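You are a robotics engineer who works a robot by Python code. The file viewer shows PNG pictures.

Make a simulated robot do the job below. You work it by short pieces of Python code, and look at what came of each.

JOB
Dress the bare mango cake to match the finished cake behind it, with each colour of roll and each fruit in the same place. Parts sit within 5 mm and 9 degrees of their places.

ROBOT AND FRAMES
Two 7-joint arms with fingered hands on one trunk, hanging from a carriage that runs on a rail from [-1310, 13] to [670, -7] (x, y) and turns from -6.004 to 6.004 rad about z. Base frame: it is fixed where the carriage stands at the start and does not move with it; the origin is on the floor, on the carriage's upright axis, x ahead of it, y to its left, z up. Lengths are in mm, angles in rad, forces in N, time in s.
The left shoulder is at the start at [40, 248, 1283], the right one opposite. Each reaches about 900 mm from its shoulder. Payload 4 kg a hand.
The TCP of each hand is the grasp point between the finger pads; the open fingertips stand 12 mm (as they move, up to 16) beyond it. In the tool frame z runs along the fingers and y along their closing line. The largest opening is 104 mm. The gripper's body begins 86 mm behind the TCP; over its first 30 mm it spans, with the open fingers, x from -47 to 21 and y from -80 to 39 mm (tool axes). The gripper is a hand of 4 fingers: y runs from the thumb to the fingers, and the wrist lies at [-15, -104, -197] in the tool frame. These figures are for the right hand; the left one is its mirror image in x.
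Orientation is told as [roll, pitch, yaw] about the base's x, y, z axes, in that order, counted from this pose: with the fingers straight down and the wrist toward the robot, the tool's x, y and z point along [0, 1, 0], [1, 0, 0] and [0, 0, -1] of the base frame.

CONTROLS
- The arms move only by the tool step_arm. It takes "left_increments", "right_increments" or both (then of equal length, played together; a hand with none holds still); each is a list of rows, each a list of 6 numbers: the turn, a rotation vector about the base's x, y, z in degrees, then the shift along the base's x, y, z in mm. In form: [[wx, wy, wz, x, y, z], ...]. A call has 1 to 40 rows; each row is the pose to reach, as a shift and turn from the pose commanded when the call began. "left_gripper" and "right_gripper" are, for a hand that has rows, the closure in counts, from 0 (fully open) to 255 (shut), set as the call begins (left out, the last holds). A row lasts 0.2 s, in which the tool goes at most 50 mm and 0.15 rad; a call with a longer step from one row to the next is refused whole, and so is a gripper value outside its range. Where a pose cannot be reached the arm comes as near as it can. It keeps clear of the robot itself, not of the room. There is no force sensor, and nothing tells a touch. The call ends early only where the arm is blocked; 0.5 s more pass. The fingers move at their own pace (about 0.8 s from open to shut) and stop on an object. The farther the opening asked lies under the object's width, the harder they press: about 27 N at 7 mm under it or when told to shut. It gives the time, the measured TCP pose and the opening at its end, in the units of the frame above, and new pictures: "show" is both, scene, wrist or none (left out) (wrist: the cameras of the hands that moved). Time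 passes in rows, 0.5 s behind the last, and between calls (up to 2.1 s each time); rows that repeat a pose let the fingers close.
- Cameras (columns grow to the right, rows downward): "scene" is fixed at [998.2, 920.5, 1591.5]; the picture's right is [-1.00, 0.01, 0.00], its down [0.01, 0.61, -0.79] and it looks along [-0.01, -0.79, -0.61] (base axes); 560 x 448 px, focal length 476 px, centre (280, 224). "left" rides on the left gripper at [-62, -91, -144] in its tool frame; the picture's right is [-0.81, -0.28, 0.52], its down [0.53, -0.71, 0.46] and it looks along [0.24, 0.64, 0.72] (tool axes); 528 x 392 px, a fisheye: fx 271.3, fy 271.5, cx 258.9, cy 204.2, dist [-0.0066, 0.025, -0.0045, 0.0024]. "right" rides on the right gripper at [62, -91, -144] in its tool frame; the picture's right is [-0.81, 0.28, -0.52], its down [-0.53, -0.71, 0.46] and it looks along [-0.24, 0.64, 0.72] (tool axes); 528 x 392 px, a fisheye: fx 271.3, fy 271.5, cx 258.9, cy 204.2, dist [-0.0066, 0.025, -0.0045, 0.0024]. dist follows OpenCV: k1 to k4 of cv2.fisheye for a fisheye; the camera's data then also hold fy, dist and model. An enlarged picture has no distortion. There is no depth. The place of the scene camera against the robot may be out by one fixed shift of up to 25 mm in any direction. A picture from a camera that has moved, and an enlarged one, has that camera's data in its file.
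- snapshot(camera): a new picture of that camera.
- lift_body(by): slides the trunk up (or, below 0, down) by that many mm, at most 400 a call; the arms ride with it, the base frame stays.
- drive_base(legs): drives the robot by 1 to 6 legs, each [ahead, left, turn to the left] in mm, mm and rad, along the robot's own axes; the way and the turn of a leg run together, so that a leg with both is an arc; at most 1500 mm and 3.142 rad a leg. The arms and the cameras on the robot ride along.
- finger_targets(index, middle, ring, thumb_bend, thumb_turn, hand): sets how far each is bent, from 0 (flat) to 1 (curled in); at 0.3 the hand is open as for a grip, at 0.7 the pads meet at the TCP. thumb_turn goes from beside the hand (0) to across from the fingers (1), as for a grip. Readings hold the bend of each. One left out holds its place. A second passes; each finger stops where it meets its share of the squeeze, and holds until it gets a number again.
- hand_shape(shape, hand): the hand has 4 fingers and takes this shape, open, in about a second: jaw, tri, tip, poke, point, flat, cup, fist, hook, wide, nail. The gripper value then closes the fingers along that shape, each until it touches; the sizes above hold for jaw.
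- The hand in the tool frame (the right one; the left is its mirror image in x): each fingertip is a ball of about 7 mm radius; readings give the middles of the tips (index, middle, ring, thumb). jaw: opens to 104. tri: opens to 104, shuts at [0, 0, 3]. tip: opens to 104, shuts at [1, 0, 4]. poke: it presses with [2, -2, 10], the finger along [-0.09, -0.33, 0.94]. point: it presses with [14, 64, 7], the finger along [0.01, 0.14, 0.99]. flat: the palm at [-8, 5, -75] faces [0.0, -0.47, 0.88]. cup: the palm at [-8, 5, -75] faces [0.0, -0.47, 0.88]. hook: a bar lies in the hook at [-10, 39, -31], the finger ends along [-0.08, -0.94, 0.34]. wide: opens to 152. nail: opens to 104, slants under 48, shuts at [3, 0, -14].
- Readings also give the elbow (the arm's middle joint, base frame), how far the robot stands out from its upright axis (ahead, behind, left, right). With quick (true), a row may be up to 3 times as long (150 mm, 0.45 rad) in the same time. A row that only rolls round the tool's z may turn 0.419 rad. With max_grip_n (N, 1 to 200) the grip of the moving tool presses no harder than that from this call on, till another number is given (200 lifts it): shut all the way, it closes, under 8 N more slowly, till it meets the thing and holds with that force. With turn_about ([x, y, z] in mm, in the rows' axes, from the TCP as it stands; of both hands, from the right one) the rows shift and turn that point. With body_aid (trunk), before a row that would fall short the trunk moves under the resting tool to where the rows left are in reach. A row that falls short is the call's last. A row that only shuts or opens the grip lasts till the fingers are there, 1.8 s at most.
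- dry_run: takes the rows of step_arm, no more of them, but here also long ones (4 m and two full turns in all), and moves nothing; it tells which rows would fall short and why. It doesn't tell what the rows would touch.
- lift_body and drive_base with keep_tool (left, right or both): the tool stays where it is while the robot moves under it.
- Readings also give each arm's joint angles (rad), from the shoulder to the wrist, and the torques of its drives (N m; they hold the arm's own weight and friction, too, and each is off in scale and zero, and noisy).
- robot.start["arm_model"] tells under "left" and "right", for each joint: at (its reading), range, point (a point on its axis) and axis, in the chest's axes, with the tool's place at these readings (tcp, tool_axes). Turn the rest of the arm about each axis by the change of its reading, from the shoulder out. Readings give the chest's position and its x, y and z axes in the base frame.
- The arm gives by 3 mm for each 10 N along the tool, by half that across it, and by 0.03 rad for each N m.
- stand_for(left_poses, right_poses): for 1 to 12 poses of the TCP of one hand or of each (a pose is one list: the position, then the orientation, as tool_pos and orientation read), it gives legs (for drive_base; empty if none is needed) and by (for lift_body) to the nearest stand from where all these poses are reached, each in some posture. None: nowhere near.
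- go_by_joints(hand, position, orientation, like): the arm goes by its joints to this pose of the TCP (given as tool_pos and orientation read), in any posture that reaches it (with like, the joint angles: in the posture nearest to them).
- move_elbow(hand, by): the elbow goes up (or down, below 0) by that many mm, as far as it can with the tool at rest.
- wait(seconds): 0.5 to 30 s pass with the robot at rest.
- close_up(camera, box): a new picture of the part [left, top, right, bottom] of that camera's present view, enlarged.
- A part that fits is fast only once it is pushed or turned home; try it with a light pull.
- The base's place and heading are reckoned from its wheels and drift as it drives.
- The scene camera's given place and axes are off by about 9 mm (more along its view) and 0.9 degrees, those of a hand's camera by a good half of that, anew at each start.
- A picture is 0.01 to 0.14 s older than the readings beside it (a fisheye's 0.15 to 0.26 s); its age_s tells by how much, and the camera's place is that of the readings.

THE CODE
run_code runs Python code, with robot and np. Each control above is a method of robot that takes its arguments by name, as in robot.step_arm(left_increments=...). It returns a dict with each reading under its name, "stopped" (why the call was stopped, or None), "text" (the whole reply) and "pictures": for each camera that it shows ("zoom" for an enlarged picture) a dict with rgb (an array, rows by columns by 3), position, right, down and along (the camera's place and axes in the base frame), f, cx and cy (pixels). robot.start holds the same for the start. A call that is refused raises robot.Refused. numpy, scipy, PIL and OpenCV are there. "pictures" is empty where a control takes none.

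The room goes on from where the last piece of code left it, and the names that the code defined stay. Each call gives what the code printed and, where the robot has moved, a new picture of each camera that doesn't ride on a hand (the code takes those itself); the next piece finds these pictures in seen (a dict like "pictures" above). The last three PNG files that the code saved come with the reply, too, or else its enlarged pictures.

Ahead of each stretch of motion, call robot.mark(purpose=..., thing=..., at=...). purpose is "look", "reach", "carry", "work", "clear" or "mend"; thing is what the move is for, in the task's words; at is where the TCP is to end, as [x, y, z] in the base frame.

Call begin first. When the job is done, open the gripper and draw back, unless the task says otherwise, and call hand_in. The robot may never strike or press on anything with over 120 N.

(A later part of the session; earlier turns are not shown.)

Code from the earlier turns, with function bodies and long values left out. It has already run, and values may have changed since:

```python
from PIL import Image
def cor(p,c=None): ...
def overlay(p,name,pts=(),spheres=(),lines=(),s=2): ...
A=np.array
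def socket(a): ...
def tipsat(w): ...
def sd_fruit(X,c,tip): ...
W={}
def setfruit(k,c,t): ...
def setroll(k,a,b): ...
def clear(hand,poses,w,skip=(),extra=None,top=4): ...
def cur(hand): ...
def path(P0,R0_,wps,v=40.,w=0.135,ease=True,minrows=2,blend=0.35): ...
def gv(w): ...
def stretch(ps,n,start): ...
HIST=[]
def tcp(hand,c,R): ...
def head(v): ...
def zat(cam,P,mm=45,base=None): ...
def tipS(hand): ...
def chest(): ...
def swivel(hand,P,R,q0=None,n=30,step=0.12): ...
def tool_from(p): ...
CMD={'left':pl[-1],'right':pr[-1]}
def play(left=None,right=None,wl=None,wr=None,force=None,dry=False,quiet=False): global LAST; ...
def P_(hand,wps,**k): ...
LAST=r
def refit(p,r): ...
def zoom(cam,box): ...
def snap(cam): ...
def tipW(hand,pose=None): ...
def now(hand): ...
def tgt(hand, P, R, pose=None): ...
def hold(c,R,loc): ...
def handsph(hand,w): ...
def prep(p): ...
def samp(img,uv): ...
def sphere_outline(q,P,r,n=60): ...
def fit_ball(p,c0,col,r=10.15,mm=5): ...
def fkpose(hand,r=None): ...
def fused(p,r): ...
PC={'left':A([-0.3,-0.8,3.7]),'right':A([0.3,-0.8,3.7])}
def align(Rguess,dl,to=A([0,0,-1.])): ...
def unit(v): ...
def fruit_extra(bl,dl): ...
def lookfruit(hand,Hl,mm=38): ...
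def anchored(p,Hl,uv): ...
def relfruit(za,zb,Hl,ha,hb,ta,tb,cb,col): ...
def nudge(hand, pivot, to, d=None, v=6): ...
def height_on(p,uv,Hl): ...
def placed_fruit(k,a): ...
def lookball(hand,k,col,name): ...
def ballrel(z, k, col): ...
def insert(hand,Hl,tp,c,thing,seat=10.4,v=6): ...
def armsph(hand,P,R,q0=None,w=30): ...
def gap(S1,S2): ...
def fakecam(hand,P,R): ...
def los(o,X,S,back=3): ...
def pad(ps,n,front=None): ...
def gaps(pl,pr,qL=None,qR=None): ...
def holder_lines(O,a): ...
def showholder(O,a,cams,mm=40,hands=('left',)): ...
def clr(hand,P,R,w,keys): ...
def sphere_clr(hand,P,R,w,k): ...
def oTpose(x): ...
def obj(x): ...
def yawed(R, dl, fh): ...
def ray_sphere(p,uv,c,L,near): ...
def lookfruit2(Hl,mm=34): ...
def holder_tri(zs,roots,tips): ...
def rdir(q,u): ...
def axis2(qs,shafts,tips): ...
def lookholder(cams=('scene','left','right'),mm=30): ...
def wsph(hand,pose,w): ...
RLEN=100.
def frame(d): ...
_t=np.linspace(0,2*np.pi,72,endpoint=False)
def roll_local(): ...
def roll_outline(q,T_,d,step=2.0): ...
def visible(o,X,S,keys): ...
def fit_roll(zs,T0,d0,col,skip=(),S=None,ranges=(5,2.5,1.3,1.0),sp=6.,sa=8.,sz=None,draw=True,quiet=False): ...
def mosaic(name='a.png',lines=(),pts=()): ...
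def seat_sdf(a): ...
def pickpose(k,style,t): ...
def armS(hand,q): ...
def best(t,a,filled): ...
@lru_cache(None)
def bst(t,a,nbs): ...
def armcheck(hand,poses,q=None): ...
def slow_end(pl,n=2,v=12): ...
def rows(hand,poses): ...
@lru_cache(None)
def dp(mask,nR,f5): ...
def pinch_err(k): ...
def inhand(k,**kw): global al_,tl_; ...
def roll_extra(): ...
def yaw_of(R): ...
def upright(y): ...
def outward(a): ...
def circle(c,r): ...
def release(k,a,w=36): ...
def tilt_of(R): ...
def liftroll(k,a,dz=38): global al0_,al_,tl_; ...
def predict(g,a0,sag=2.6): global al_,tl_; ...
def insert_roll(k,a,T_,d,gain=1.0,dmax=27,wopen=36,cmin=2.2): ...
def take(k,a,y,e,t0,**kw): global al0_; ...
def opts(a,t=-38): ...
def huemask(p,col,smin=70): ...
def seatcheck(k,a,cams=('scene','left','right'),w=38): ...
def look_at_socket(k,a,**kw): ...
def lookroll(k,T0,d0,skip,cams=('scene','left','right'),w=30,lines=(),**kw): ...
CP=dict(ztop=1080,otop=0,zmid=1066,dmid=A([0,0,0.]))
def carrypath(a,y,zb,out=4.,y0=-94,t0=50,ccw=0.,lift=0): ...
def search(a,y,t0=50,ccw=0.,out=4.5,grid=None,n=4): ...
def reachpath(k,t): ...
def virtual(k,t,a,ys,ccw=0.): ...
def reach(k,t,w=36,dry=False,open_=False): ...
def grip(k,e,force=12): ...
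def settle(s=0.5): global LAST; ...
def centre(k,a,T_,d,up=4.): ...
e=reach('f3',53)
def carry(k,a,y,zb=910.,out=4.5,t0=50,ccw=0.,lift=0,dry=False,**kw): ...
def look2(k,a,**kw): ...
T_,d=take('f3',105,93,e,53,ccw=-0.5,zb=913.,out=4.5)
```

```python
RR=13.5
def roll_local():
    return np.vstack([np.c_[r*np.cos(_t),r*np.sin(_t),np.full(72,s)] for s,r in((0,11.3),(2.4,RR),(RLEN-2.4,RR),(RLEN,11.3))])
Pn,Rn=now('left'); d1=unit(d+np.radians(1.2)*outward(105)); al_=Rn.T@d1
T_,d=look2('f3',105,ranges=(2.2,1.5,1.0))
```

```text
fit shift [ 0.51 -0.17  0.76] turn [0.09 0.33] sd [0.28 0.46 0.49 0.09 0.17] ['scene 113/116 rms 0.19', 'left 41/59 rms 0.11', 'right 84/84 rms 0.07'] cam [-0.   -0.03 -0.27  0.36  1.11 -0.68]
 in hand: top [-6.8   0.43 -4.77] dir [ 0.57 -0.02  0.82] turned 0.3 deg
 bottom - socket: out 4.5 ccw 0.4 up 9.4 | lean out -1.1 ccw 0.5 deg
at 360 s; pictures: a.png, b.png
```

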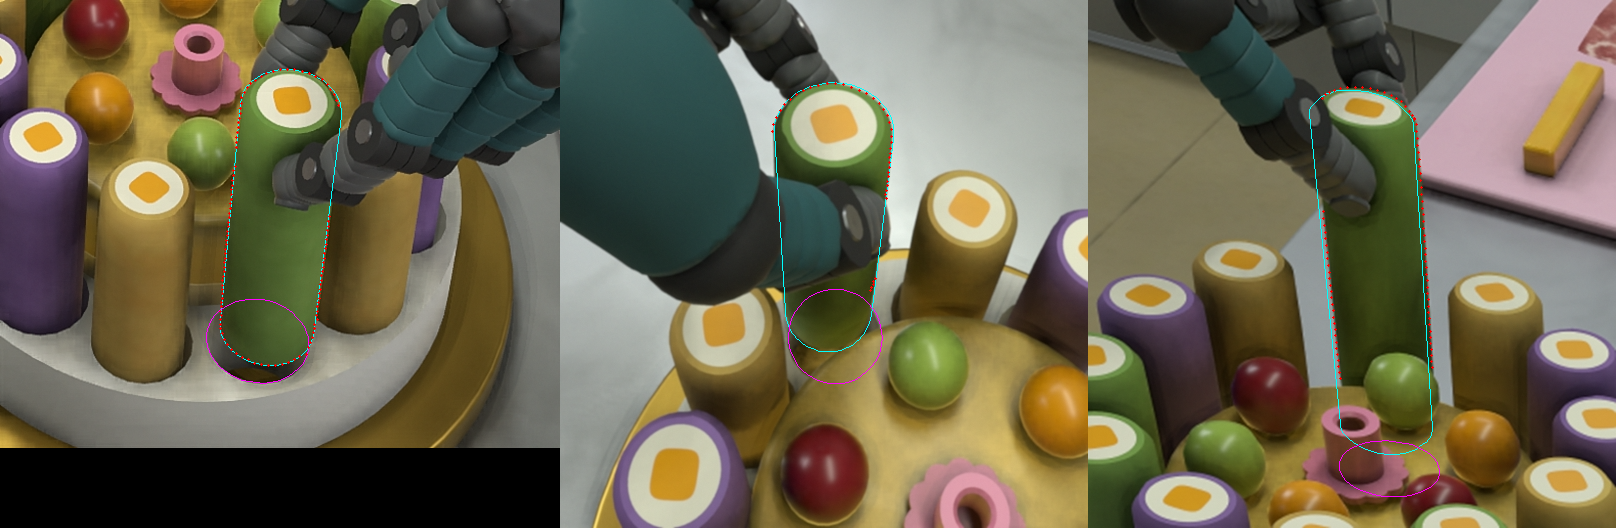

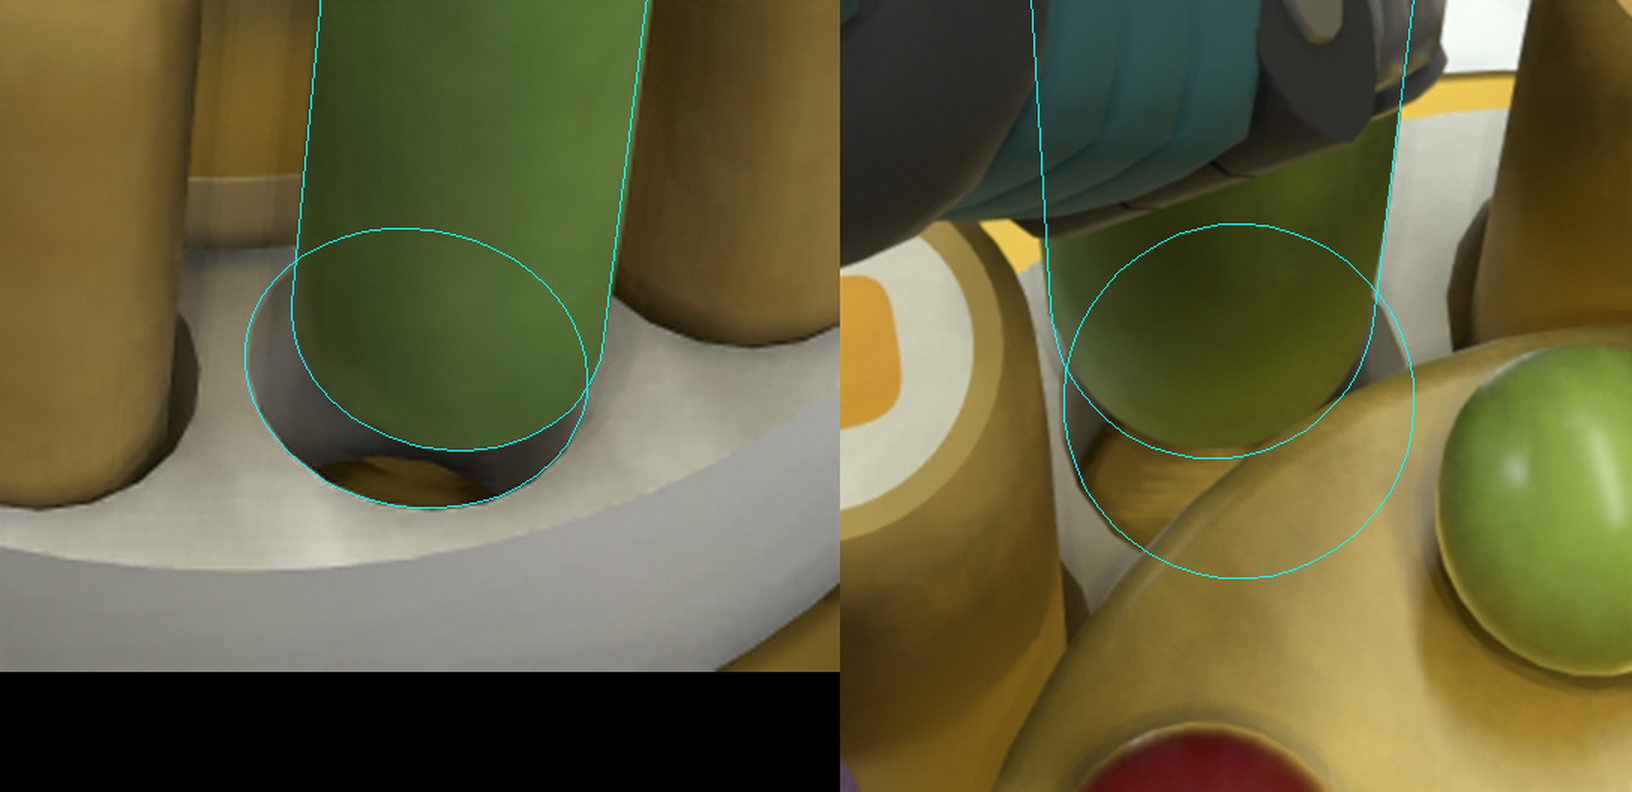

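```python
B=T_+100*d+0.5*outward(105)+[0,0,0.4]; d1=unit(B-T_)
P1,R1=nudge('left',B,socket(105)+[0,0,2.5],d1)
robot.mark(purpose='work',thing='green roll',at=[float(x) for x in P1-[0,0,25]])
Pc,Rc=CMD['left']; pl=P_('left',[(P1+[0,0,2.5],R1),(P1,R1)],v=5); play(left=pl+[pl[-1]])
T_,d=look2('f3',105,ranges=(2.2,1.5,1.0))
```

```text
left t 360.7 err [0.04 0.7  0.13] [-0.01  0.    0.22] w 21.6 tips [-0.8 17.5  3.9] [ -0.9 -18.9   2.9] q [-0.24  0.21 -0.23  2.19 -0.58 -1.43  1.82] elbow [ 434.  289. 1066.]
 fit shift [-0.28  0.47  0.2 ] turn [-0.   -0.02] sd [0.29 0.46 0.49 0.1  0.17] ['scene 115/119 rms 0.18', 'left 40/45 rms 0.11', 'right 61/72 rms 0.10'] cam [ 0.01  0.04  0.14  0.75  0.56 -1.76]
 in hand: top [-6.69  0.92 -5.07] dir [ 0.57 -0.02  0.82] turned 0.0 deg
 bottom - socket: out -1.3 ccw 0.8 up 1.8 | lean out -0.4 ccw 0.4 deg
at 361 s; pictures: scene, a.png, b.png
```

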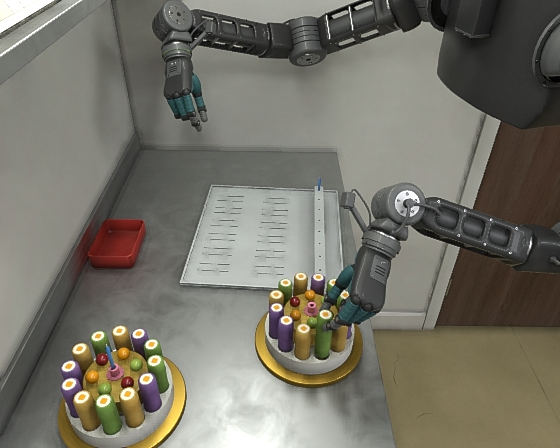

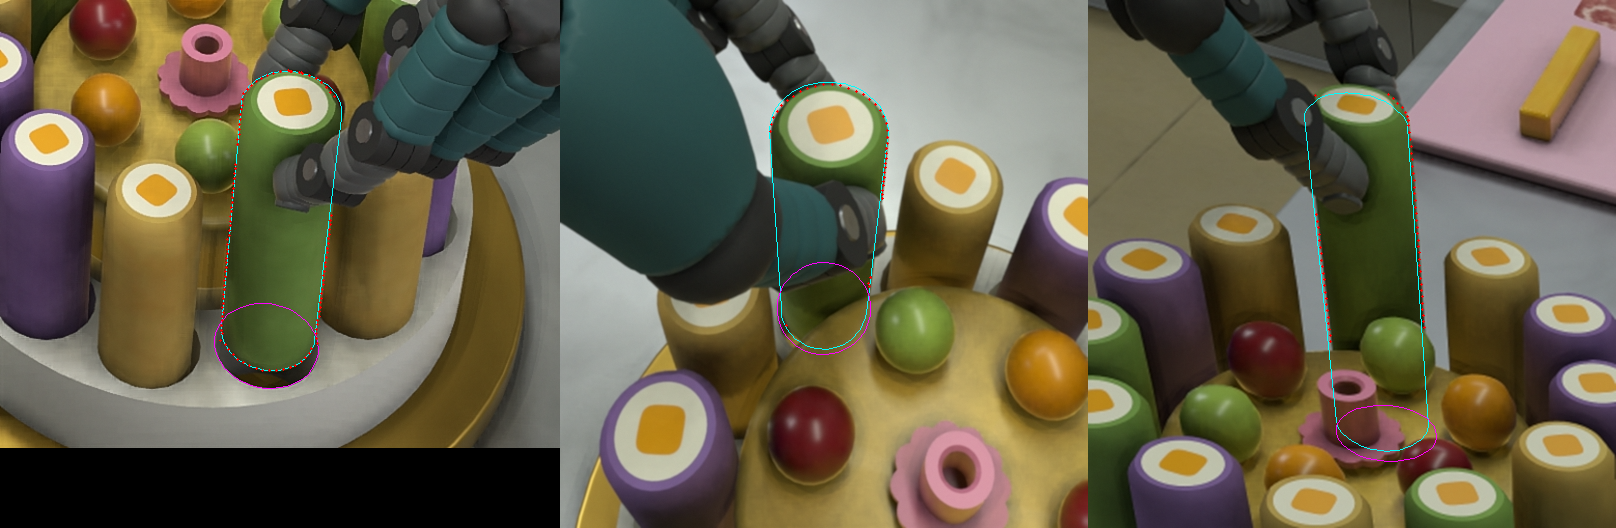

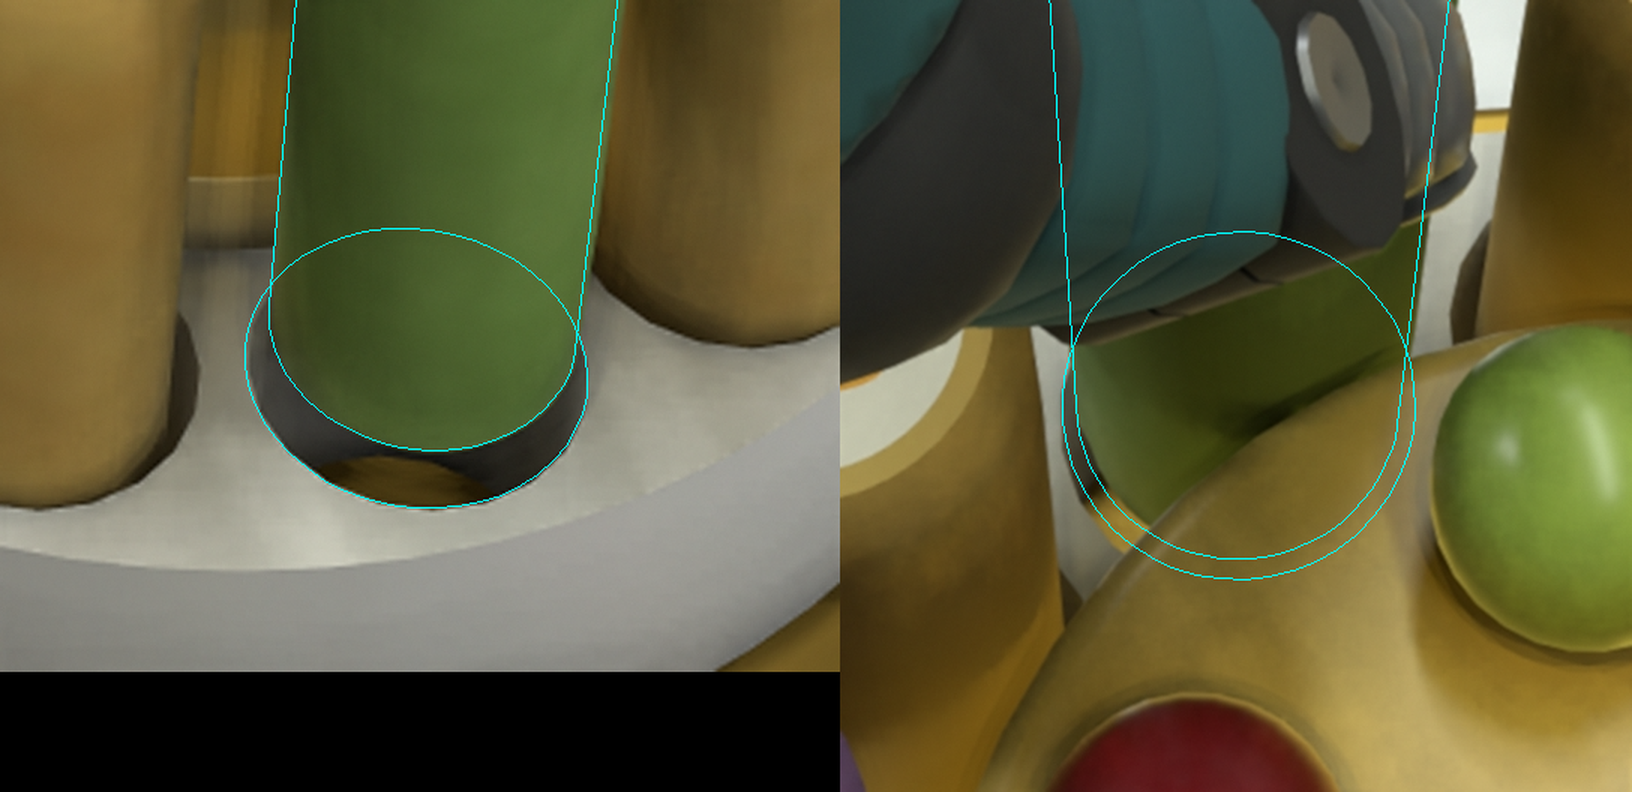

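```python
o=outward(105); Pc,Rc=CMD['left']; P1=Pc+0.9*o-0.6*np.cross([0,0,1],o)
pl=[(P1-[0,0,0.5],Rc)]+path(P1-[0,0,0.5],Rc,[(P1-[0,0,9.5],Rc)],v=4); play(left=pl+[pl[-1]])
T_,d=look2('f3',105,ranges=(2.2,1.5,1.0))
Pn,Rn=now('left')
for dz in(12,15,18): print(dz,clear('left',[(Pn-[0,0,dz],Rn)],39,top=3))
```

```text
left t 362.1 err [-0.6   1.07  0.03] [-0.01  0.    0.22] w 21.6 tips [-0.8 17.5  3.9] [ -0.9 -18.9   2.9] q [-0.25  0.2  -0.23  2.17 -0.58 -1.4   1.83] elbow [ 435.  288. 1067.]
 fit shift [ 0.54 -0.11 -0.11] turn [-0.13 -0.77] sd [0.29 0.46 0.49 0.14 0.45] ['scene 87/95 rms 0.23', 'left 37/41 rms 0.12', 'right 65/65 rms 0.10'] cam [-0.16  0.07 -0.37  0.68 -0.66 -1.3 ]
 in hand: top [-7.08  0.6  -4.69] dir [ 0.57 -0.    0.82] turned 0.8 deg
 bottom - socket: out 0.8 ccw -1.3 up -6.5 | lean out 0.4 ccw 0.1 deg
12 [(8.3, 's135', 'row0', 's23'), (9.3, 'pgE', 'row0', 's1'), (15.3, 'prT', 'row0', 's1')]
15 [(7.0, 'pgE', 'row0', 's1'), (7.5, 's135', 'row0', 's21'), (13.3, 'prT', 'row0', 's23')]
18 [(4.7, 'pgE', 'row0', 's1'), (5.0, 's135', 'row0', 's46'), (11.2, 'prT', 'row0', 's23')]
at 362 s; pictures: scene, a.png, b.png
```

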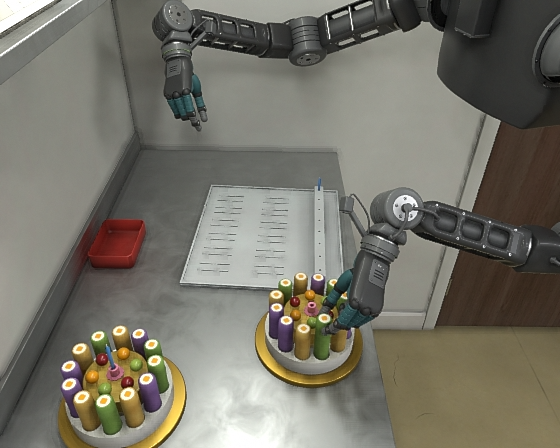

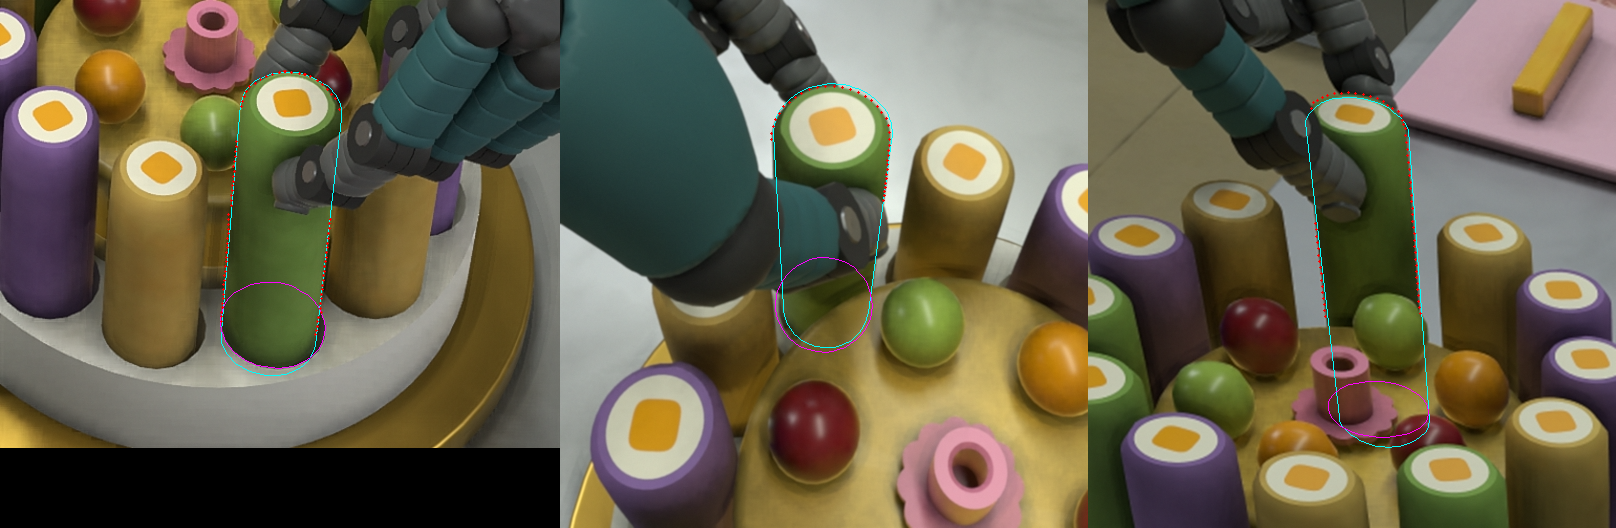

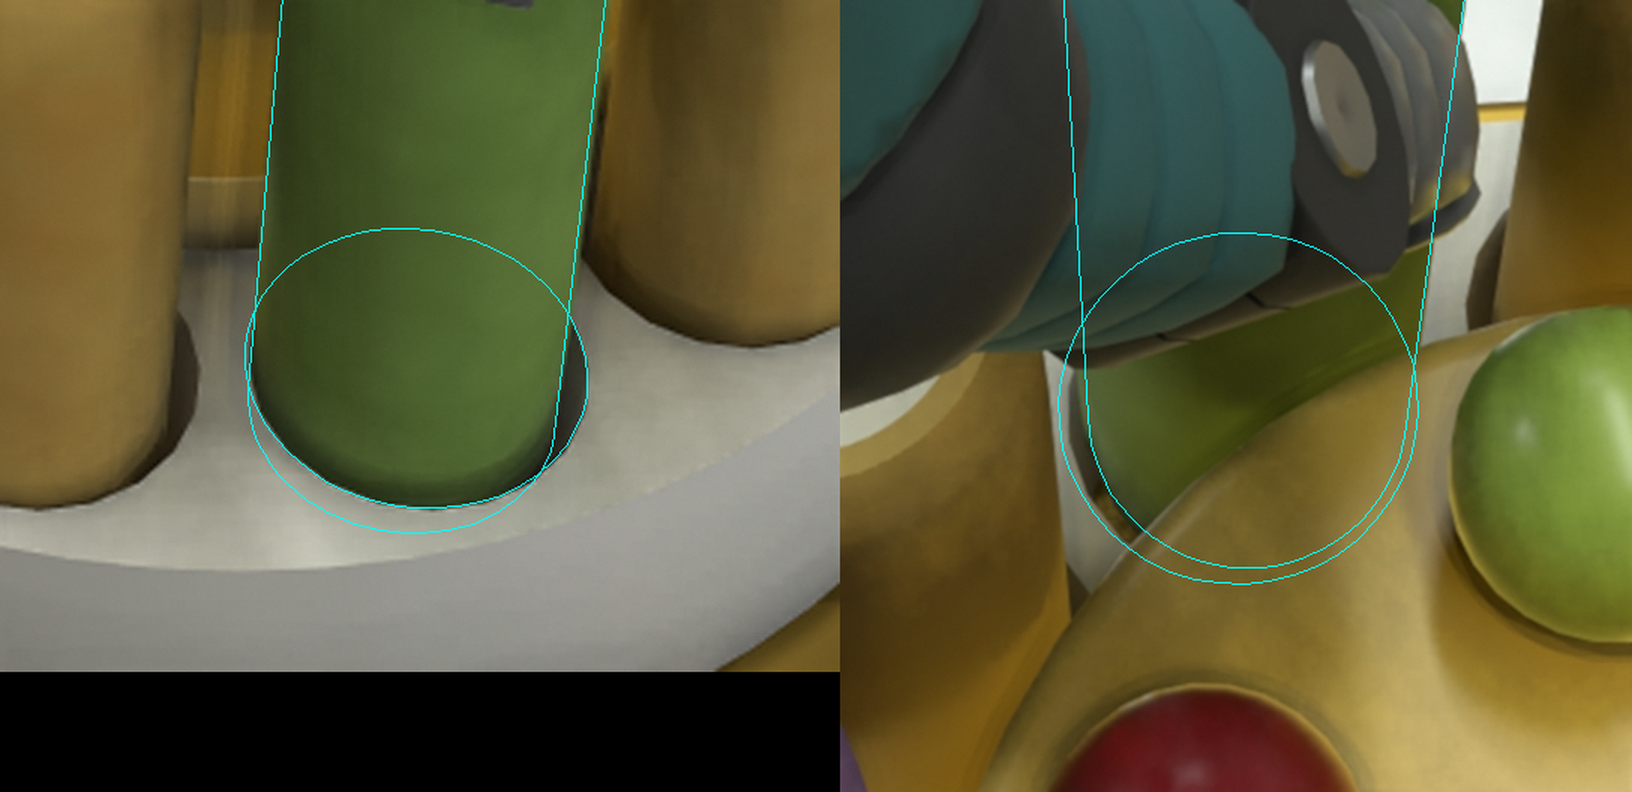

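```python
print(CMD['left']); print(now('left'))
print(list(W.keys()))
print({k:v for k,v in LAST.items() if k not in ('text','pictures')})
```

```text
(array([895.9 , 387.23, 987.27]), array([[-0.83, -0.05,  0.56],
       [-0.04,  1.  ,  0.04],
       [-0.56,  0.01, -0.83]]))
(array([896.06, 387.26, 988.89]), array([[-0.82, -0.06,  0.56],
       [-0.04,  1.  ,  0.04],
       [-0.56,  0.01, -0.83]]))
['table', 'floor', 'rim', 'rack', 'cake', 'ref', 'redbox', 'candle', 'wall', 'poN', 'prN', 'pgE', 'pgF', 'poT', 'pH', 'prT', 's315', 's345', 's15', 's45', 's75', 'rhand', 's285', 's255', 's225', 's195', 's165', 's135']
{'stopped': None, 't': 362.1, 'left_tool_pos': [895.3, 388.3, 987.3], 'left_orientation': [-0.599, -0.01, 1.627], 'left_width': 21.6, 'left_shape': 'tip', 'left_bend': [0.62, 1.0, 1.0, 0.61, 1.0], 'left_fingertips': [[-0.8, 17.5, 3.9], [9.5, -3.8, -58.1], [25.7, -4.2, -66.1], [-0.9, -18.9, 2.9]], 'left_joint angles': [-0.246, 0.204, -0.23, 2.166, -0.583, -1.401, 1.833], 'left_joint torques': [4.12, 1.62, 1.89, 7.39, -0.79, 0.28, -0.01], 'left_elbow': [434.9, 288.5, 1067.1], 'right_tool_pos': [1149.0, -60.7, 1141.3], 'right_orientation': [0.348, 0.0, 1.399], 'right_width': 27.8, 'right_shape': 'tip', 'right_bend': [0.58, 0.93, 0.95, 0.59, 1.0], 'right_fingertips': [[0.4, 22.3, 4.0], [-8.6, -2.5, -47.2], [-25.6, -7.4, -55.4], [0.3, -22.4, 3.0]], 'right_joint angles': [0.948, 0.588, -0.602, 1.216, 1.552, -1.614, -0.632], 'right_joint torques': [19.47, 2.8, 6.08, 5.62, 0.97, 0.22, -0.25], 'right_elbow': [902.3, -333.3, 1240.3], "left joints allow a turn about the tool's z of": [6.109, -0.873], 'trunk travel left (down, up)': [-505.0, 258.0], 'robot x, y, heading': [523.5, -7.1, 0.267], 'stands out': [669.0, 94.0, 371.0, 493.0], 'chest position': [523.0, -6.4, 1383.2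], 'chest axes': [[0.9652, 0.2616, 0.0001], [-0.2616, 0.9652, 0.0], [-0.0001, 0.0, 1.0]]}
at 362 s; pictures: none, as the robot has not moved
```

```python
Pc,Rc=CMD['left']
ccw=np.cross([0,0,1.],outward(105))
Pn=Pc+0.6*ccw-[0,0,17.5]
robot.mark(purpose='carry',thing='green roll',at=[float(x) for x in Pn])
pl=P_('left',[(Pn,Rc)],v=7)
play(left=pl+[pl[-1]])
T_,d=seatcheck('f3',105,w=22)
```

```text
left t 363.3 err [0.18 1.33 2.03] [-0.01  0.    0.22] w 21.6 tips [-0.8 17.5  3.9] [ -0.9 -18.9   2.9] q [-0.26  0.22 -0.24  2.13 -0.59 -1.37  1.87] elbow [ 428.  291. 1069.]
 fit shift [0.03 1.04 7.47] turn [-0.45 -0.74] sd [0.29 0.5  0.63 0.22 0.76] ['scene 61/67 rms 0.28', 'left 25/27 rms 0.12', 'right 33/47 rms 0.05'] cam [ 0.06 -0.01  0.11 -0.34  0.24  0.98]
 socket 105 top over ring 75.5 off [0.11 0.86] lean 0.9
at 363 s; pictures: scene, a.png
```

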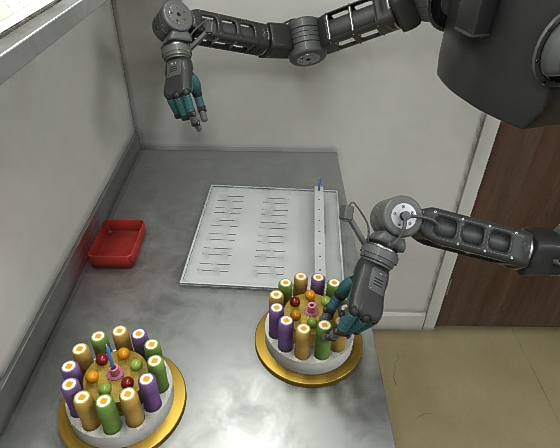

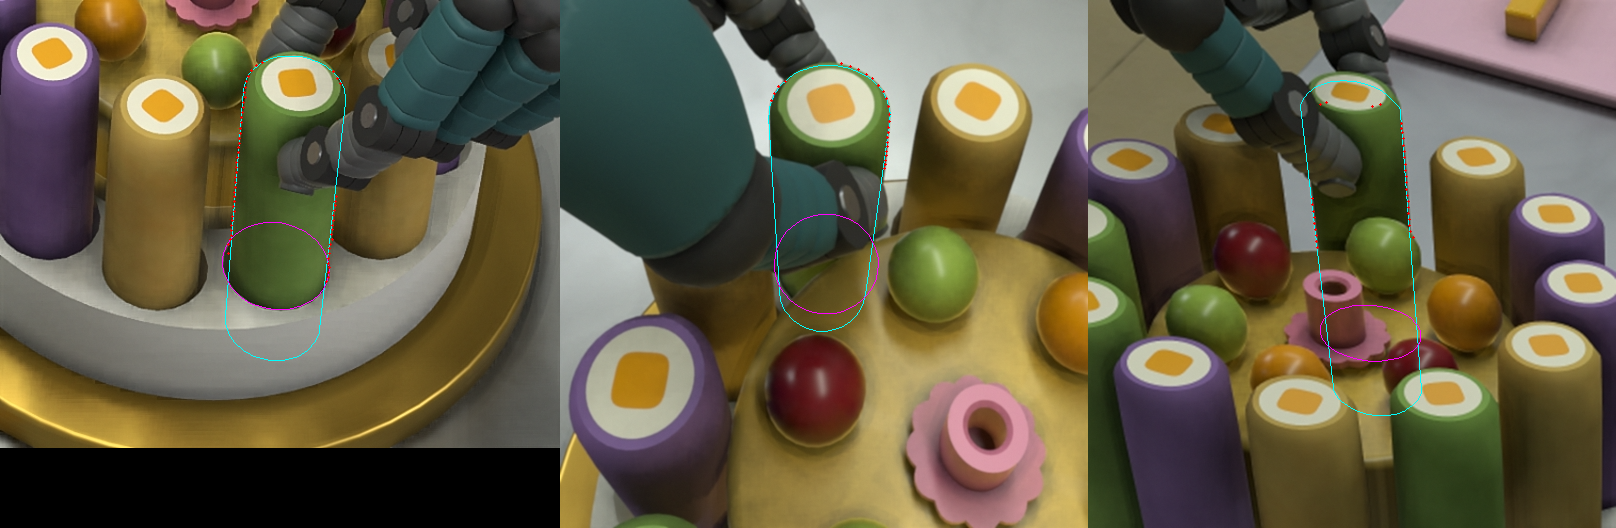

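```python
Pc,Rc=CMD['left']
for dz in (0,3,5,7):
    print(dz, clear('left',[(now('left')[0]-[0,0,dz],Rc)],22+3,skip=('rhand',)), clear('left',[(now('left')[0]-[0,0,dz],Rc)],36+3,skip=('rhand',)))
```

```text
0 [(3.6, 's135', 'row0', 's21'), (8.8, 'pgE', 'row0', 's1'), (15.8, 's75', 'row0', 's1'), (16.8, 'prT', 'row0', 's23')] [(5.2, 's135', 'row0', 's21'), (6.2, 'pgE', 'row0', 's1'), (12.3, 'prT', 'row0', 's23'), (18.7, 's165', 'row0', 's21')]
3 [(1.3, 's135', 'row0', 's21'), (7.0, 'pgE', 'row0', 's1'), (14.9, 'prT', 'row0', 's21'), (15.8, 's75', 'row0', 's1')] [(3.3, 's135', 'row0', 's21'), (4.2, 'pgE', 'row0', 's1'), (10.4, 'prT', 'row0', 's23'), (16.3, 'cake', 'row0', 's1')]
5 [(0.1, 's135', 'row0', 's21'), (5.9, 'pgE', 'row0', 's1'), (13.3, 'prT', 'row0', 's21'), (14.3, 'cake', 'row0', 's1')] [(1.6, 's135', 'row0', 's46'), (3.0, 'pgE', 'row0', 's1'), (9.2, 'prT', 'row0', 's23'), (14.3, 'cake', 'row0', 's1')]
7 [(-1.0, 's135', 'row0', 's21'), (4.9, 'pgE', 'row0', 's1'), (11.7, 'prT', 'row0', 's21'), (12.3, 'cake', 'row0', 's1')] [(-0.2, 's135', 'row0', 's46'), (1.9, 'pgE', 'row0', 's1'), (8.1, 'prT', 'row0', 's23'), (12.3, 'cake', 'row0', 's1')]
at 363 s; pictures: none, as the robot has not moved
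```

```python
release('f3',105)
settle(0.5)
T_,d=seatcheck('f3',105)
```

```text
left t 364.6 err [-0.22  1.73  0.43] [-0.01  0.    0.22] w 34.6 tips [-0.1 26.3  4.8] [  0.1 -26.    2.7] q [-0.26  0.22 -0.24  2.13 -0.59 -1.37  1.87] elbow [ 428.  291. 1069.]
t 365.1 err [-0.32  1.63  0.33]
 fit shift [ 0.18  0.81 -0.24] turn [ 0.24 -0.83] sd [0.28 0.45 0.51 0.23 0.75] ['scene 65/68 rms 0.28', 'left 33/33 rms 0.08', 'right 41/42 rms 0.09'] cam [-0.04  0.02 -0.24  0.34  0.5  -0.77]
 socket 105 top over ring 67.8 off [0.1  0.63] lean 0.9
at 365 s; pictures: scene, a.png
```

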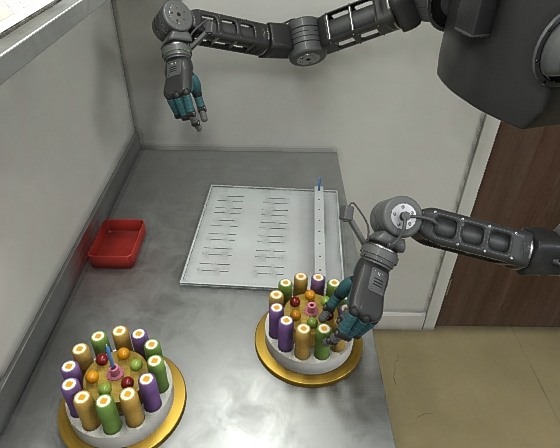

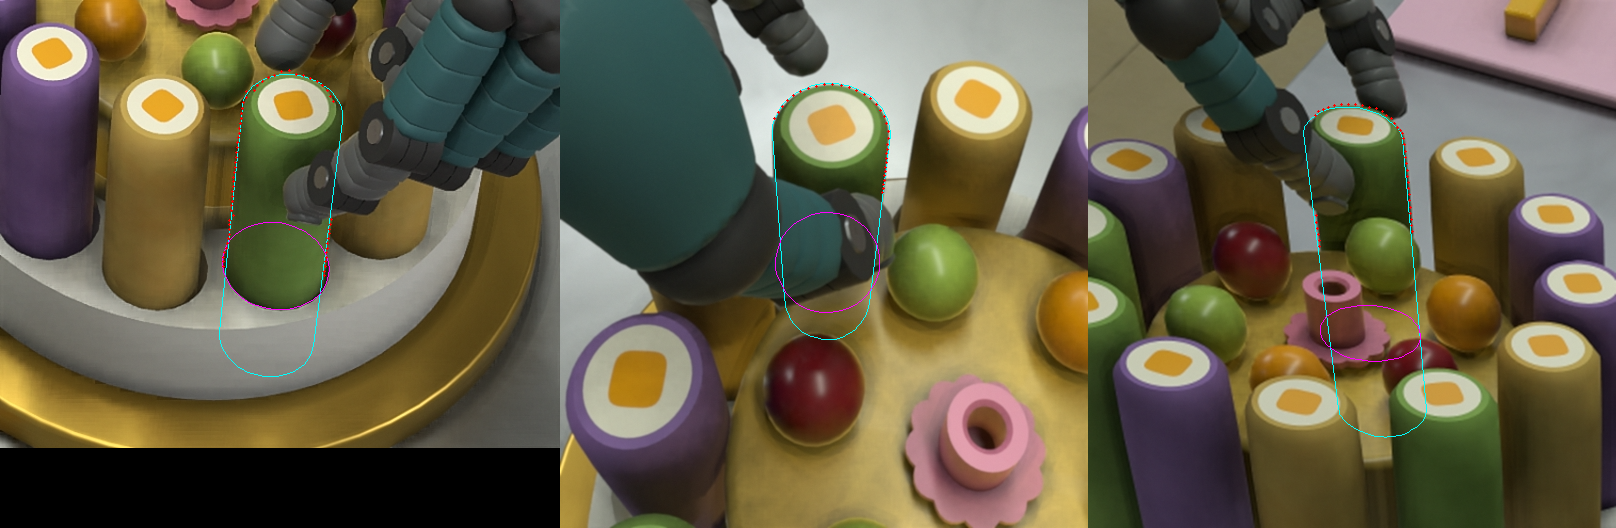

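```python
Cn=A([859.3,-163.9,915.])
z1=zat('scene',Cn,35); overlay(z1,'a.png',pts=[A([859.3,-163.9,932.6]),A([859.3,-163.9,895])],s=2)
try:
    z2=zat('right',Cn,40); overlay(z2,'b.png',pts=[A([859.3,-163.9,932.6]),A([859.3,-163.9,895])],s=2)
except Exception as e: print('right',e)
z3=zat('scene',A([1239,460,985.]),45); overlay(z3,'c.png',s=2)
print(PC)
```

```text
{'left': array([-0.3, -0.8,  3.7]), 'right': array([ 0.3, -0.8,  3.7])}
at 365 s; pictures: a.png, b.png, c.png
```

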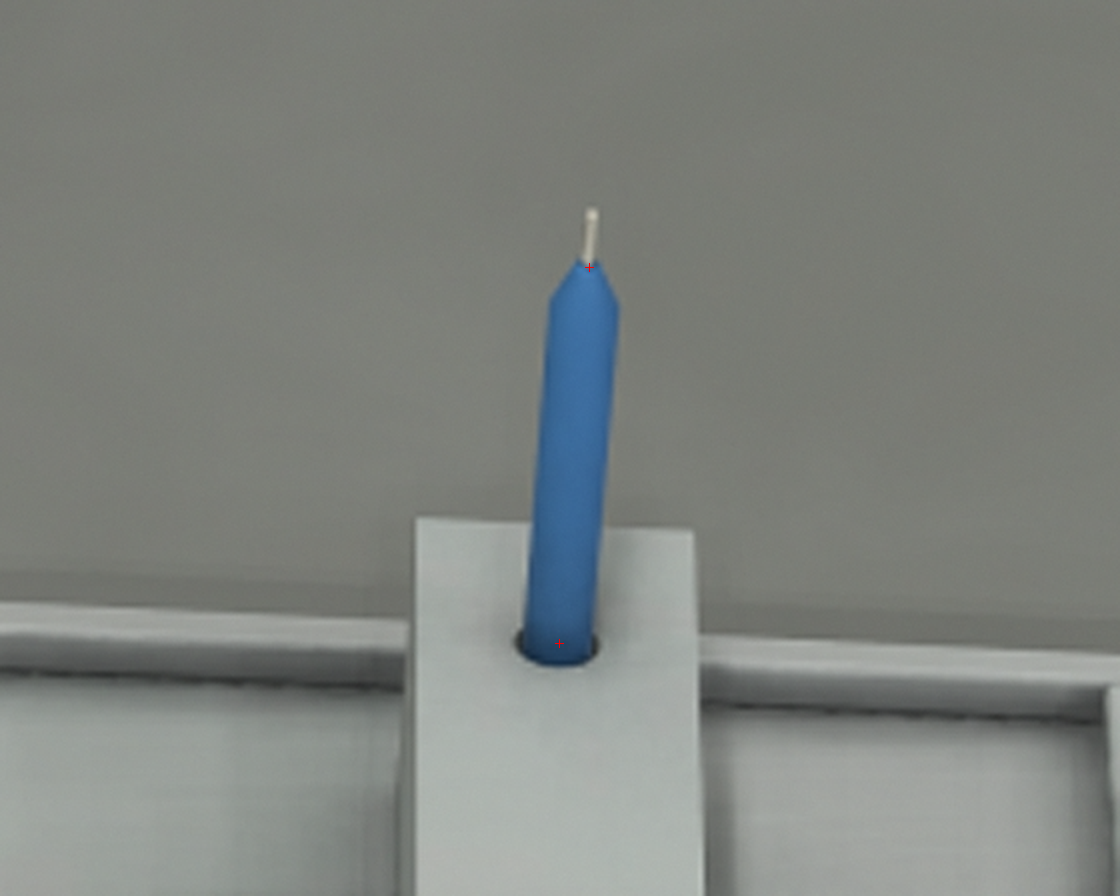

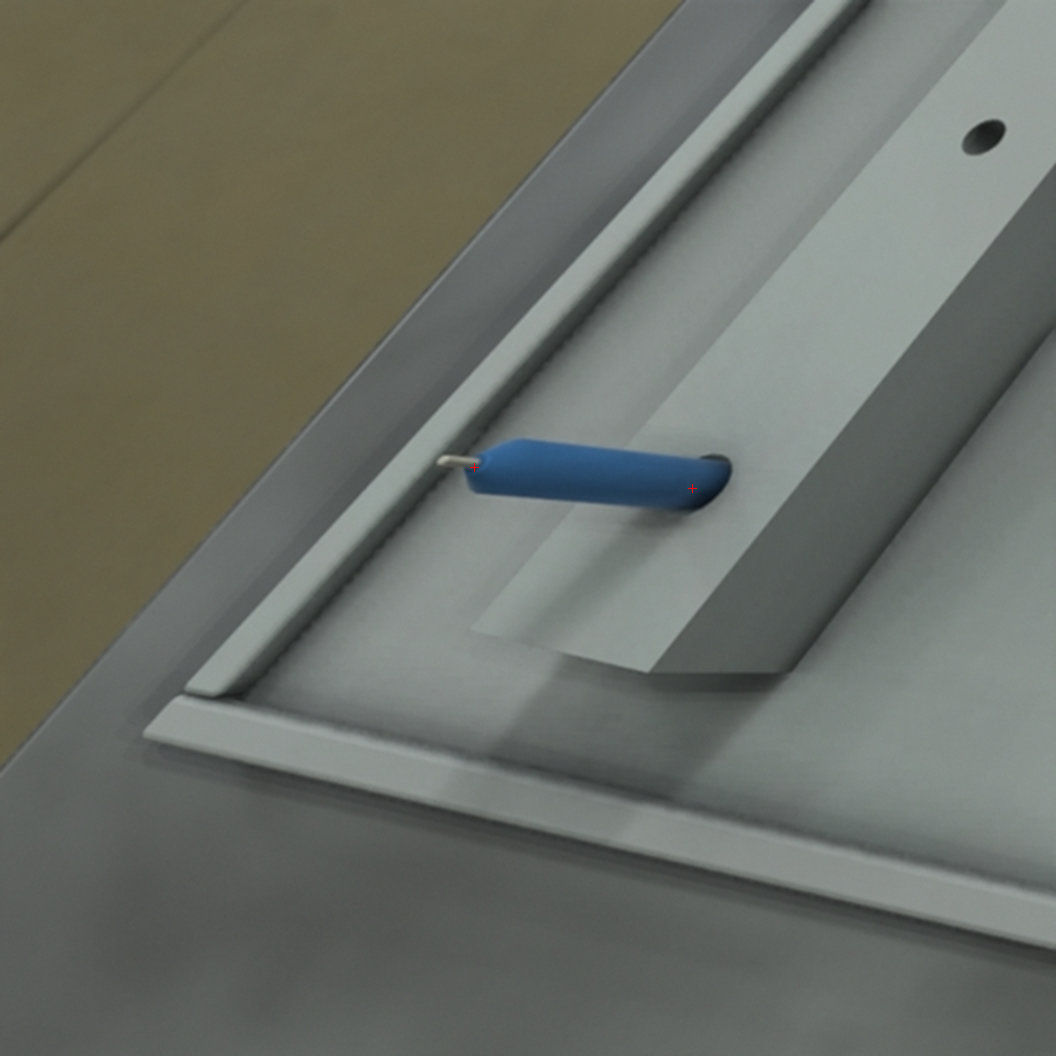

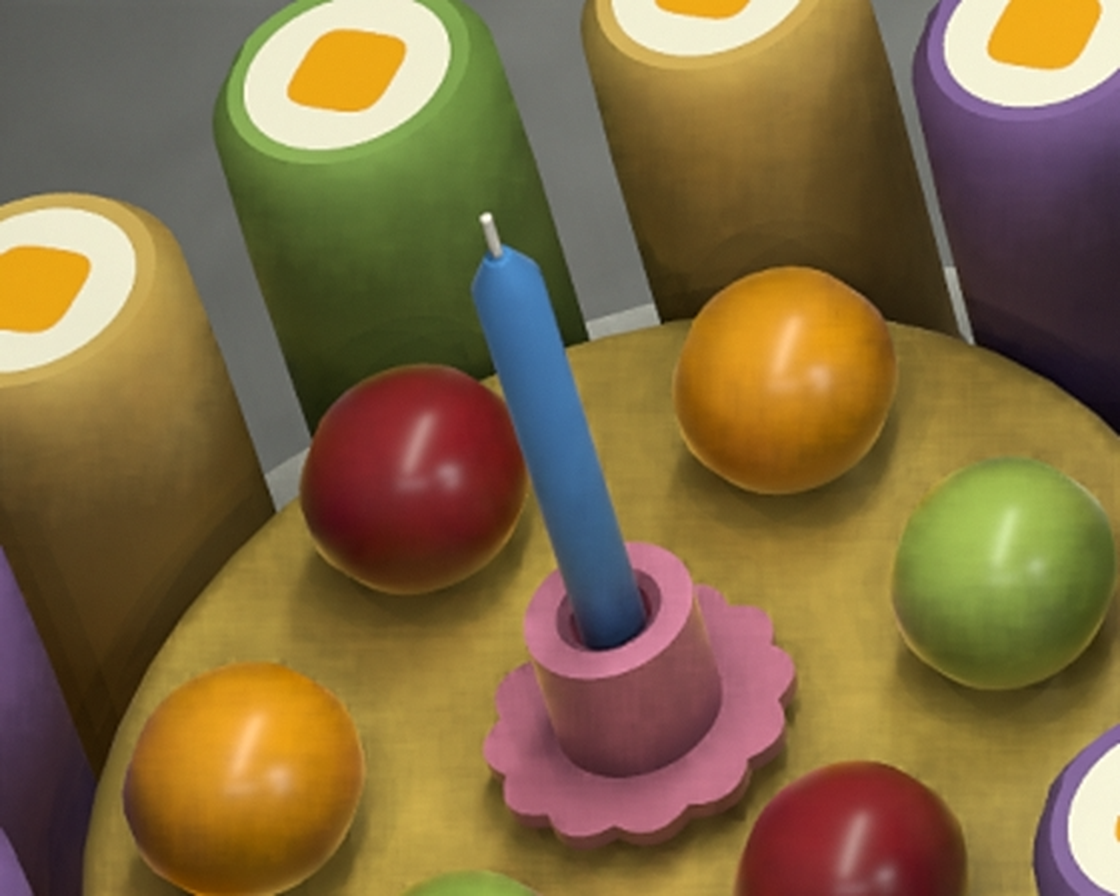

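```python
for r in HIST:
    if 'left_width' in r and (r['left_width']<20 or r['right_width']<20):
        for hd in('left','right'):
            if r[hd+'_width']<20:
                ft=A(r[hd+'_fingertips']); print(r['t'],hd,r[hd+'_shape'],'w',r[hd+'_width'],'tips',ft[0],ft[3],'dist %.1f'%np.linalg.norm(ft[0]-ft[3]),'bend',r[hd+'_bend'],'pos',r[hd+'_tool_pos'])
```

```text
17.1 left tip w 15.0 tips [-0.6 13.8  4.6] [ -0.2 -15.3   2.8] dist 29.2 bend [0.64, 0.96, 0.98, 0.64, 1.0] pos [1126.9, 294.2, 872.4]
20.4 left tip w 14.8 tips [-0.6 13.8  4.6] [ -0.2 -15.3   2.8] dist 29.2 bend [0.64, 1.0, 1.0, 0.64, 1.0] pos [1105.5, 276.0, 883.7]
21.4 left tip w 14.8 tips [-0.6 13.8  4.6] [  1.2 -14.5   2.7] dist 28.4 bend [0.64, 1.0, 1.0, 0.64, 1.0] pos [1106.1, 274.3, 874.3]
27.6 left tip w 14.3 tips [-0.7 12.1  3.3] [ -0.3 -16.5   2.5] dist 28.6 bend [0.65, 0.96, 0.98, 0.63, 1.0] pos [1103.4, 282.1, 873.1]
30.8 left tip w 13.5 tips [-0.7 12.1  3.3] [ -0.9 -17.1   3.6] dist 29.2 bend [0.65, 1.0, 1.0, 0.63, 1.0] pos [945.4, 338.6, 990.8]
31.8 left tip w 13.5 tips [-0.7 12.1  3.3] [ -0.9 -17.1   3.6] dist 29.2 bend [0.65, 1.0, 1.0, 0.63, 1.0] pos [946.8, 337.9, 981.1]
33.4 left tip w 13.6 tips [-0.7 12.1  3.3] [ -0.8 -17.2   3.3] dist 29.3 bend [0.65, 1.0, 1.0, 0.63, 1.0] pos [947.0, 336.9, 954.8]
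40.6 left tip w 10.7 tips [-0.7 12.8  4.6] [  0.2 -19.3   4.9] dist 32.1 bend [0.64, 0.93, 0.95, 0.63, 1.0] pos [1130.8, 213.2, 872.8]
43.7 left tip w 15.8 tips [-0.9 11.6  4.4] [ -1.2 -18.2   3.4] dist 29.8 bend [0.65, 1.0, 1.0, 0.62, 1.0] pos [947.4, 303.2, 982.5]
44.8 left tip w 15.8 tips [-0.9 11.6  4.4] [ -1.2 -18.2   3.4] dist 29.8 bend [0.65, 1.0, 1.0, 0.62, 1.0] pos [946.2, 305.6, 980.5]
46.5 left tip w 15.8 tips [-0.9 11.6  4.4] [ -1.2 -18.2   3.4] dist 29.8 bend [0.65, 1.0, 1.0, 0.62, 1.0] pos [946.7, 306.1, 956.3]
53.8 left tip w 18.1 tips [-1.8 12.7  3.2] [ -0.2 -16.2   1.8] dist 29.0 bend [0.65, 0.96, 0.98, 0.62, 1.0] pos [784.0, -34.0, 871.9]
57.3 left tip w 18.1 tips [-1.8 12.7  3.2] [ -0.2 -16.2   1.8] dist 29.0 bend [0.66, 1.0, 1.0, 0.63, 1.0] pos [914.5, 355.9, 984.0]
58.2 left tip w 18.1 tips [-1.8 12.7  3.2] [ -0.2 -16.2   1.8] dist 29.0 bend [0.66, 1.0, 1.0, 0.63, 1.0] pos [917.8, 355.3, 979.4]
59.5 left tip w 18.1 tips [-1.8 12.7  3.2] [ -0.2 -16.2   1.8] dist 29.0 bend [0.66, 1.0, 1.0, 0.63, 1.0] pos [916.3, 355.2, 966.2]
62.5 right tip w 17.1 tips [ 1.1 13.5  4.3] [  0.9 -17.3   3.4] dist 30.8 bend [0.66, 0.96, 0.98, 0.62, 1.0] pos [1123.7, -260.6, 873.2]
66.8 right tip w 13.6 tips [ 1.1 13.5  4.3] [  0.6 -16.    3.1] dist 29.5 bend [0.64, 1.0, 1.0, 0.63, 1.0] pos [888.6, 307.4, 983.5]
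67.7 right tip w 14.0 tips [ 1.1 13.5  4.3] [  0.7 -15.7   3.2] dist 29.2 bend [0.64, 1.0, 1.0, 0.63, 1.0] pos [887.2, 306.2, 981.1]
69.1 right tip w 14.0 tips [ 1.1 13.5  4.3] [  0.7 -15.7   3.2] dist 29.2 bend [0.64, 1.0, 1.0, 0.63, 1.0] pos [889.3, 306.6, 966.0]
76.9 left tip w 0.0 tips [0.  5.9 4.3] [ 0.1 -6.2  2.5] dist 12.2 bend [0.7, 0.94, 0.95, 0.7, 1.0] pos [814.2, -58.7, 891.1]
79.4 left tip w 0.0 tips [-1.9  2.8  3.1] [ 1.3 -2.8  2. ] dist 6.5 bend [0.71, 1.0, 1.0, 0.7, 1.0] pos [868.6, 46.6, 943.1]
84.2 left tip w 14.3 tips [ 0.  15.1  5.3] [ -0.1 -17.4   2.9] dist 32.6 bend [0.63, 0.93, 0.95, 0.63, 1.0] pos [839.3, -35.5, 885.0]
87.9 left tip w 13.7 tips [-0.4 13.7  3.7] [ -1.4 -14.9   2.7] dist 28.6 bend [0.64, 1.0, 1.0, 0.64, 1.0] pos [1103.7, 277.5, 884.9]
88.9 left tip w 13.7 tips [-0.4 13.7  3.7] [ -1.4 -14.9   2.7] dist 28.6 bend [0.64, 1.0, 1.0, 0.64, 1.0] pos [1104.1, 277.5, 876.8]
94.0 left tip w 15.3 tips [-1.3 11.3  4.2] [ -1.2 -16.8   3.1] dist 28.1 bend [0.65, 0.96, 0.98, 0.62, 1.0] pos [1104.1, 275.8, 873.7]
97.7 left tip w 14.2 tips [-1.3 11.3  4.2] [ -1.2 -16.8   3.1] dist 28.1 bend [0.65, 1.0, 1.0, 0.63, 1.0] pos [914.1, 292.5, 984.9]
99.4 left tip w 14.1 tips [-1.3 11.3  4.2] [ -1.2 -16.8   3.1] dist 28.1 bend [0.65, 1.0, 1.0, 0.63, 1.0] pos [914.2, 291.9, 961.1]
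109.0 left tip w 8.4 tips [-1.3  9.2  4. ] [ -0.4 -14.5   3.2] dist 23.7 bend [0.67, 0.95, 0.97, 0.65, 1.0] pos [836.0, -65.1, 880.1]
110.5 left tip w 8.4 tips [-1.1  9.5  5.1] [  0.3 -15.    2.8] dist 24.6 bend [0.66, 0.99, 1.0, 0.64, 1.0] pos [834.6, -68.0, 915.4]
115.2 left tip w 9.2 tips [-0.8 10.4  5.6] [  0.3 -15.4   2.6] dist 26.0 bend [0.66, 0.99, 1.0, 0.64, 1.0] pos [1106.7, 287.8, 883.6]
115.9 left tip w 9.2 tips [-0.8 10.4  5.6] [  0.3 -15.4   2.6] dist 26.0 bend [0.66, 0.99, 1.0, 0.64, 1.0] pos [1106.5, 287.4, 879.9]
121.8 left tip w 13.9 tips [-1.5 11.3  3. ] [ -0.5 -12.4   1.9] dist 23.7 bend [0.67, 0.97, 0.99, 0.65, 1.0] pos [1103.9, 292.1, 881.0]
123.1 left tip w 13.9 tips [-1.5 11.3  3. ] [ -0.5 -12.4   1.9] dist 23.7 bend [0.67, 1.0, 1.0, 0.65, 1.0] pos [1103.5, 293.6, 909.6]
126.5 left tip w 14.0 tips [-1.5 11.3  3. ] [ -0.8 -12.    2.3] dist 23.3 bend [0.67, 1.0, 1.0, 0.65, 1.0] pos [913.1, 323.6, 991.8]
128.4 left tip w 13.9 tips [-1.5 11.3  3. ] [ -0.3 -12.4   1.7] dist 23.8 bend [0.67, 1.0, 1.0, 0.65, 1.0] pos [911.9, 322.5, 965.4]
137.8 left tip w 18.1 tips [ 0.2 16.1  4.2] [ -0.4 -13.8   1.9] dist 30.0 bend [0.63, 1.0, 1.0, 0.64, 1.0] pos [893.3, -67.9, 880.6]
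139.2 left tip w 18.1 tips [ 0.2 16.1  4.2] [ -0.4 -13.8   1.9] dist 30.0 bend [0.63, 1.0, 1.0, 0.64, 1.0] pos [893.2, -66.6, 921.5]
146.5 left tip w 17.9 tips [-0.6 16.5  4.8] [ -1.  -14.8   2.2] dist 31.4 bend [0.62, 0.99, 1.0, 0.64, 1.0] pos [882.2, 339.5, 984.1]
148.4 left tip w 17.9 tips [-1.2 15.4  4. ] [ -1.  -14.8   2.2] dist 30.3 bend [0.62, 0.99, 1.0, 0.64, 1.0] pos [882.5, 338.0, 962.2]
159.2 left tip w 19.8 tips [ 0.1 19.6  4.8] [ -0.3 -20.9   2.4] dist 40.6 bend [0.6, 0.93, 0.95, 0.61, 1.0] pos [953.7, 131.6, 882.8]
188.6 left tip w 19.7 tips [ 0.2 17.4  4.3] [ -0.1 -18.3   2.3] dist 35.8 bend [0.62, 0.97, 0.99, 0.61, 1.0] pos [1080.1, 121.2, 883.6]
194.7 left tip w 19.8 tips [ 0.2 17.4  4.3] [ -0.1 -18.3   2.3] dist 35.8 bend [0.62, 1.0, 1.0, 0.61, 1.0] pos [980.0, 347.0, 1001.7]
196.7 left tip w 19.8 tips [ 0.2 17.4  4.3] [ -0.1 -18.3   2.3] dist 35.8 bend [0.62, 1.0, 1.0, 0.61, 1.0] pos [978.4, 340.5, 963.5]
290.8 left tip w 19.2 tips [-0.1 16.1  4.3] [  0.1 -20.1   2.9] dist 36.2 bend [0.62, 0.96, 0.98, 0.61, 1.0] pos [947.1, 19.5, 883.5]
314.2 left tip w 14.8 tips [-2.5  6.7  0.9] [-1.9 -6.   0.3] dist 12.7 bend [0.71, 1.0, 1.0, 0.67, 1.0] pos [850.4, 343.9, 967.7]
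316.1 left tip w 0.3 tips [-2.1  4.4  3.1] [ 1.2 -4.4  3.3] dist 9.4 bend [0.68, 0.96, 0.98, 0.7, 1.0] pos [853.3, 352.4, 970.2]
318.2 left tip w 0.3 tips [-2.9  4.4  4. ] [ 1.9 -3.4  2.9] dist 9.2 bend [0.69, 1.0, 1.0, 0.7, 1.0] pos [860.8, 363.1, 977.3]
at 365 s; pictures: none, as the robot has not moved
```

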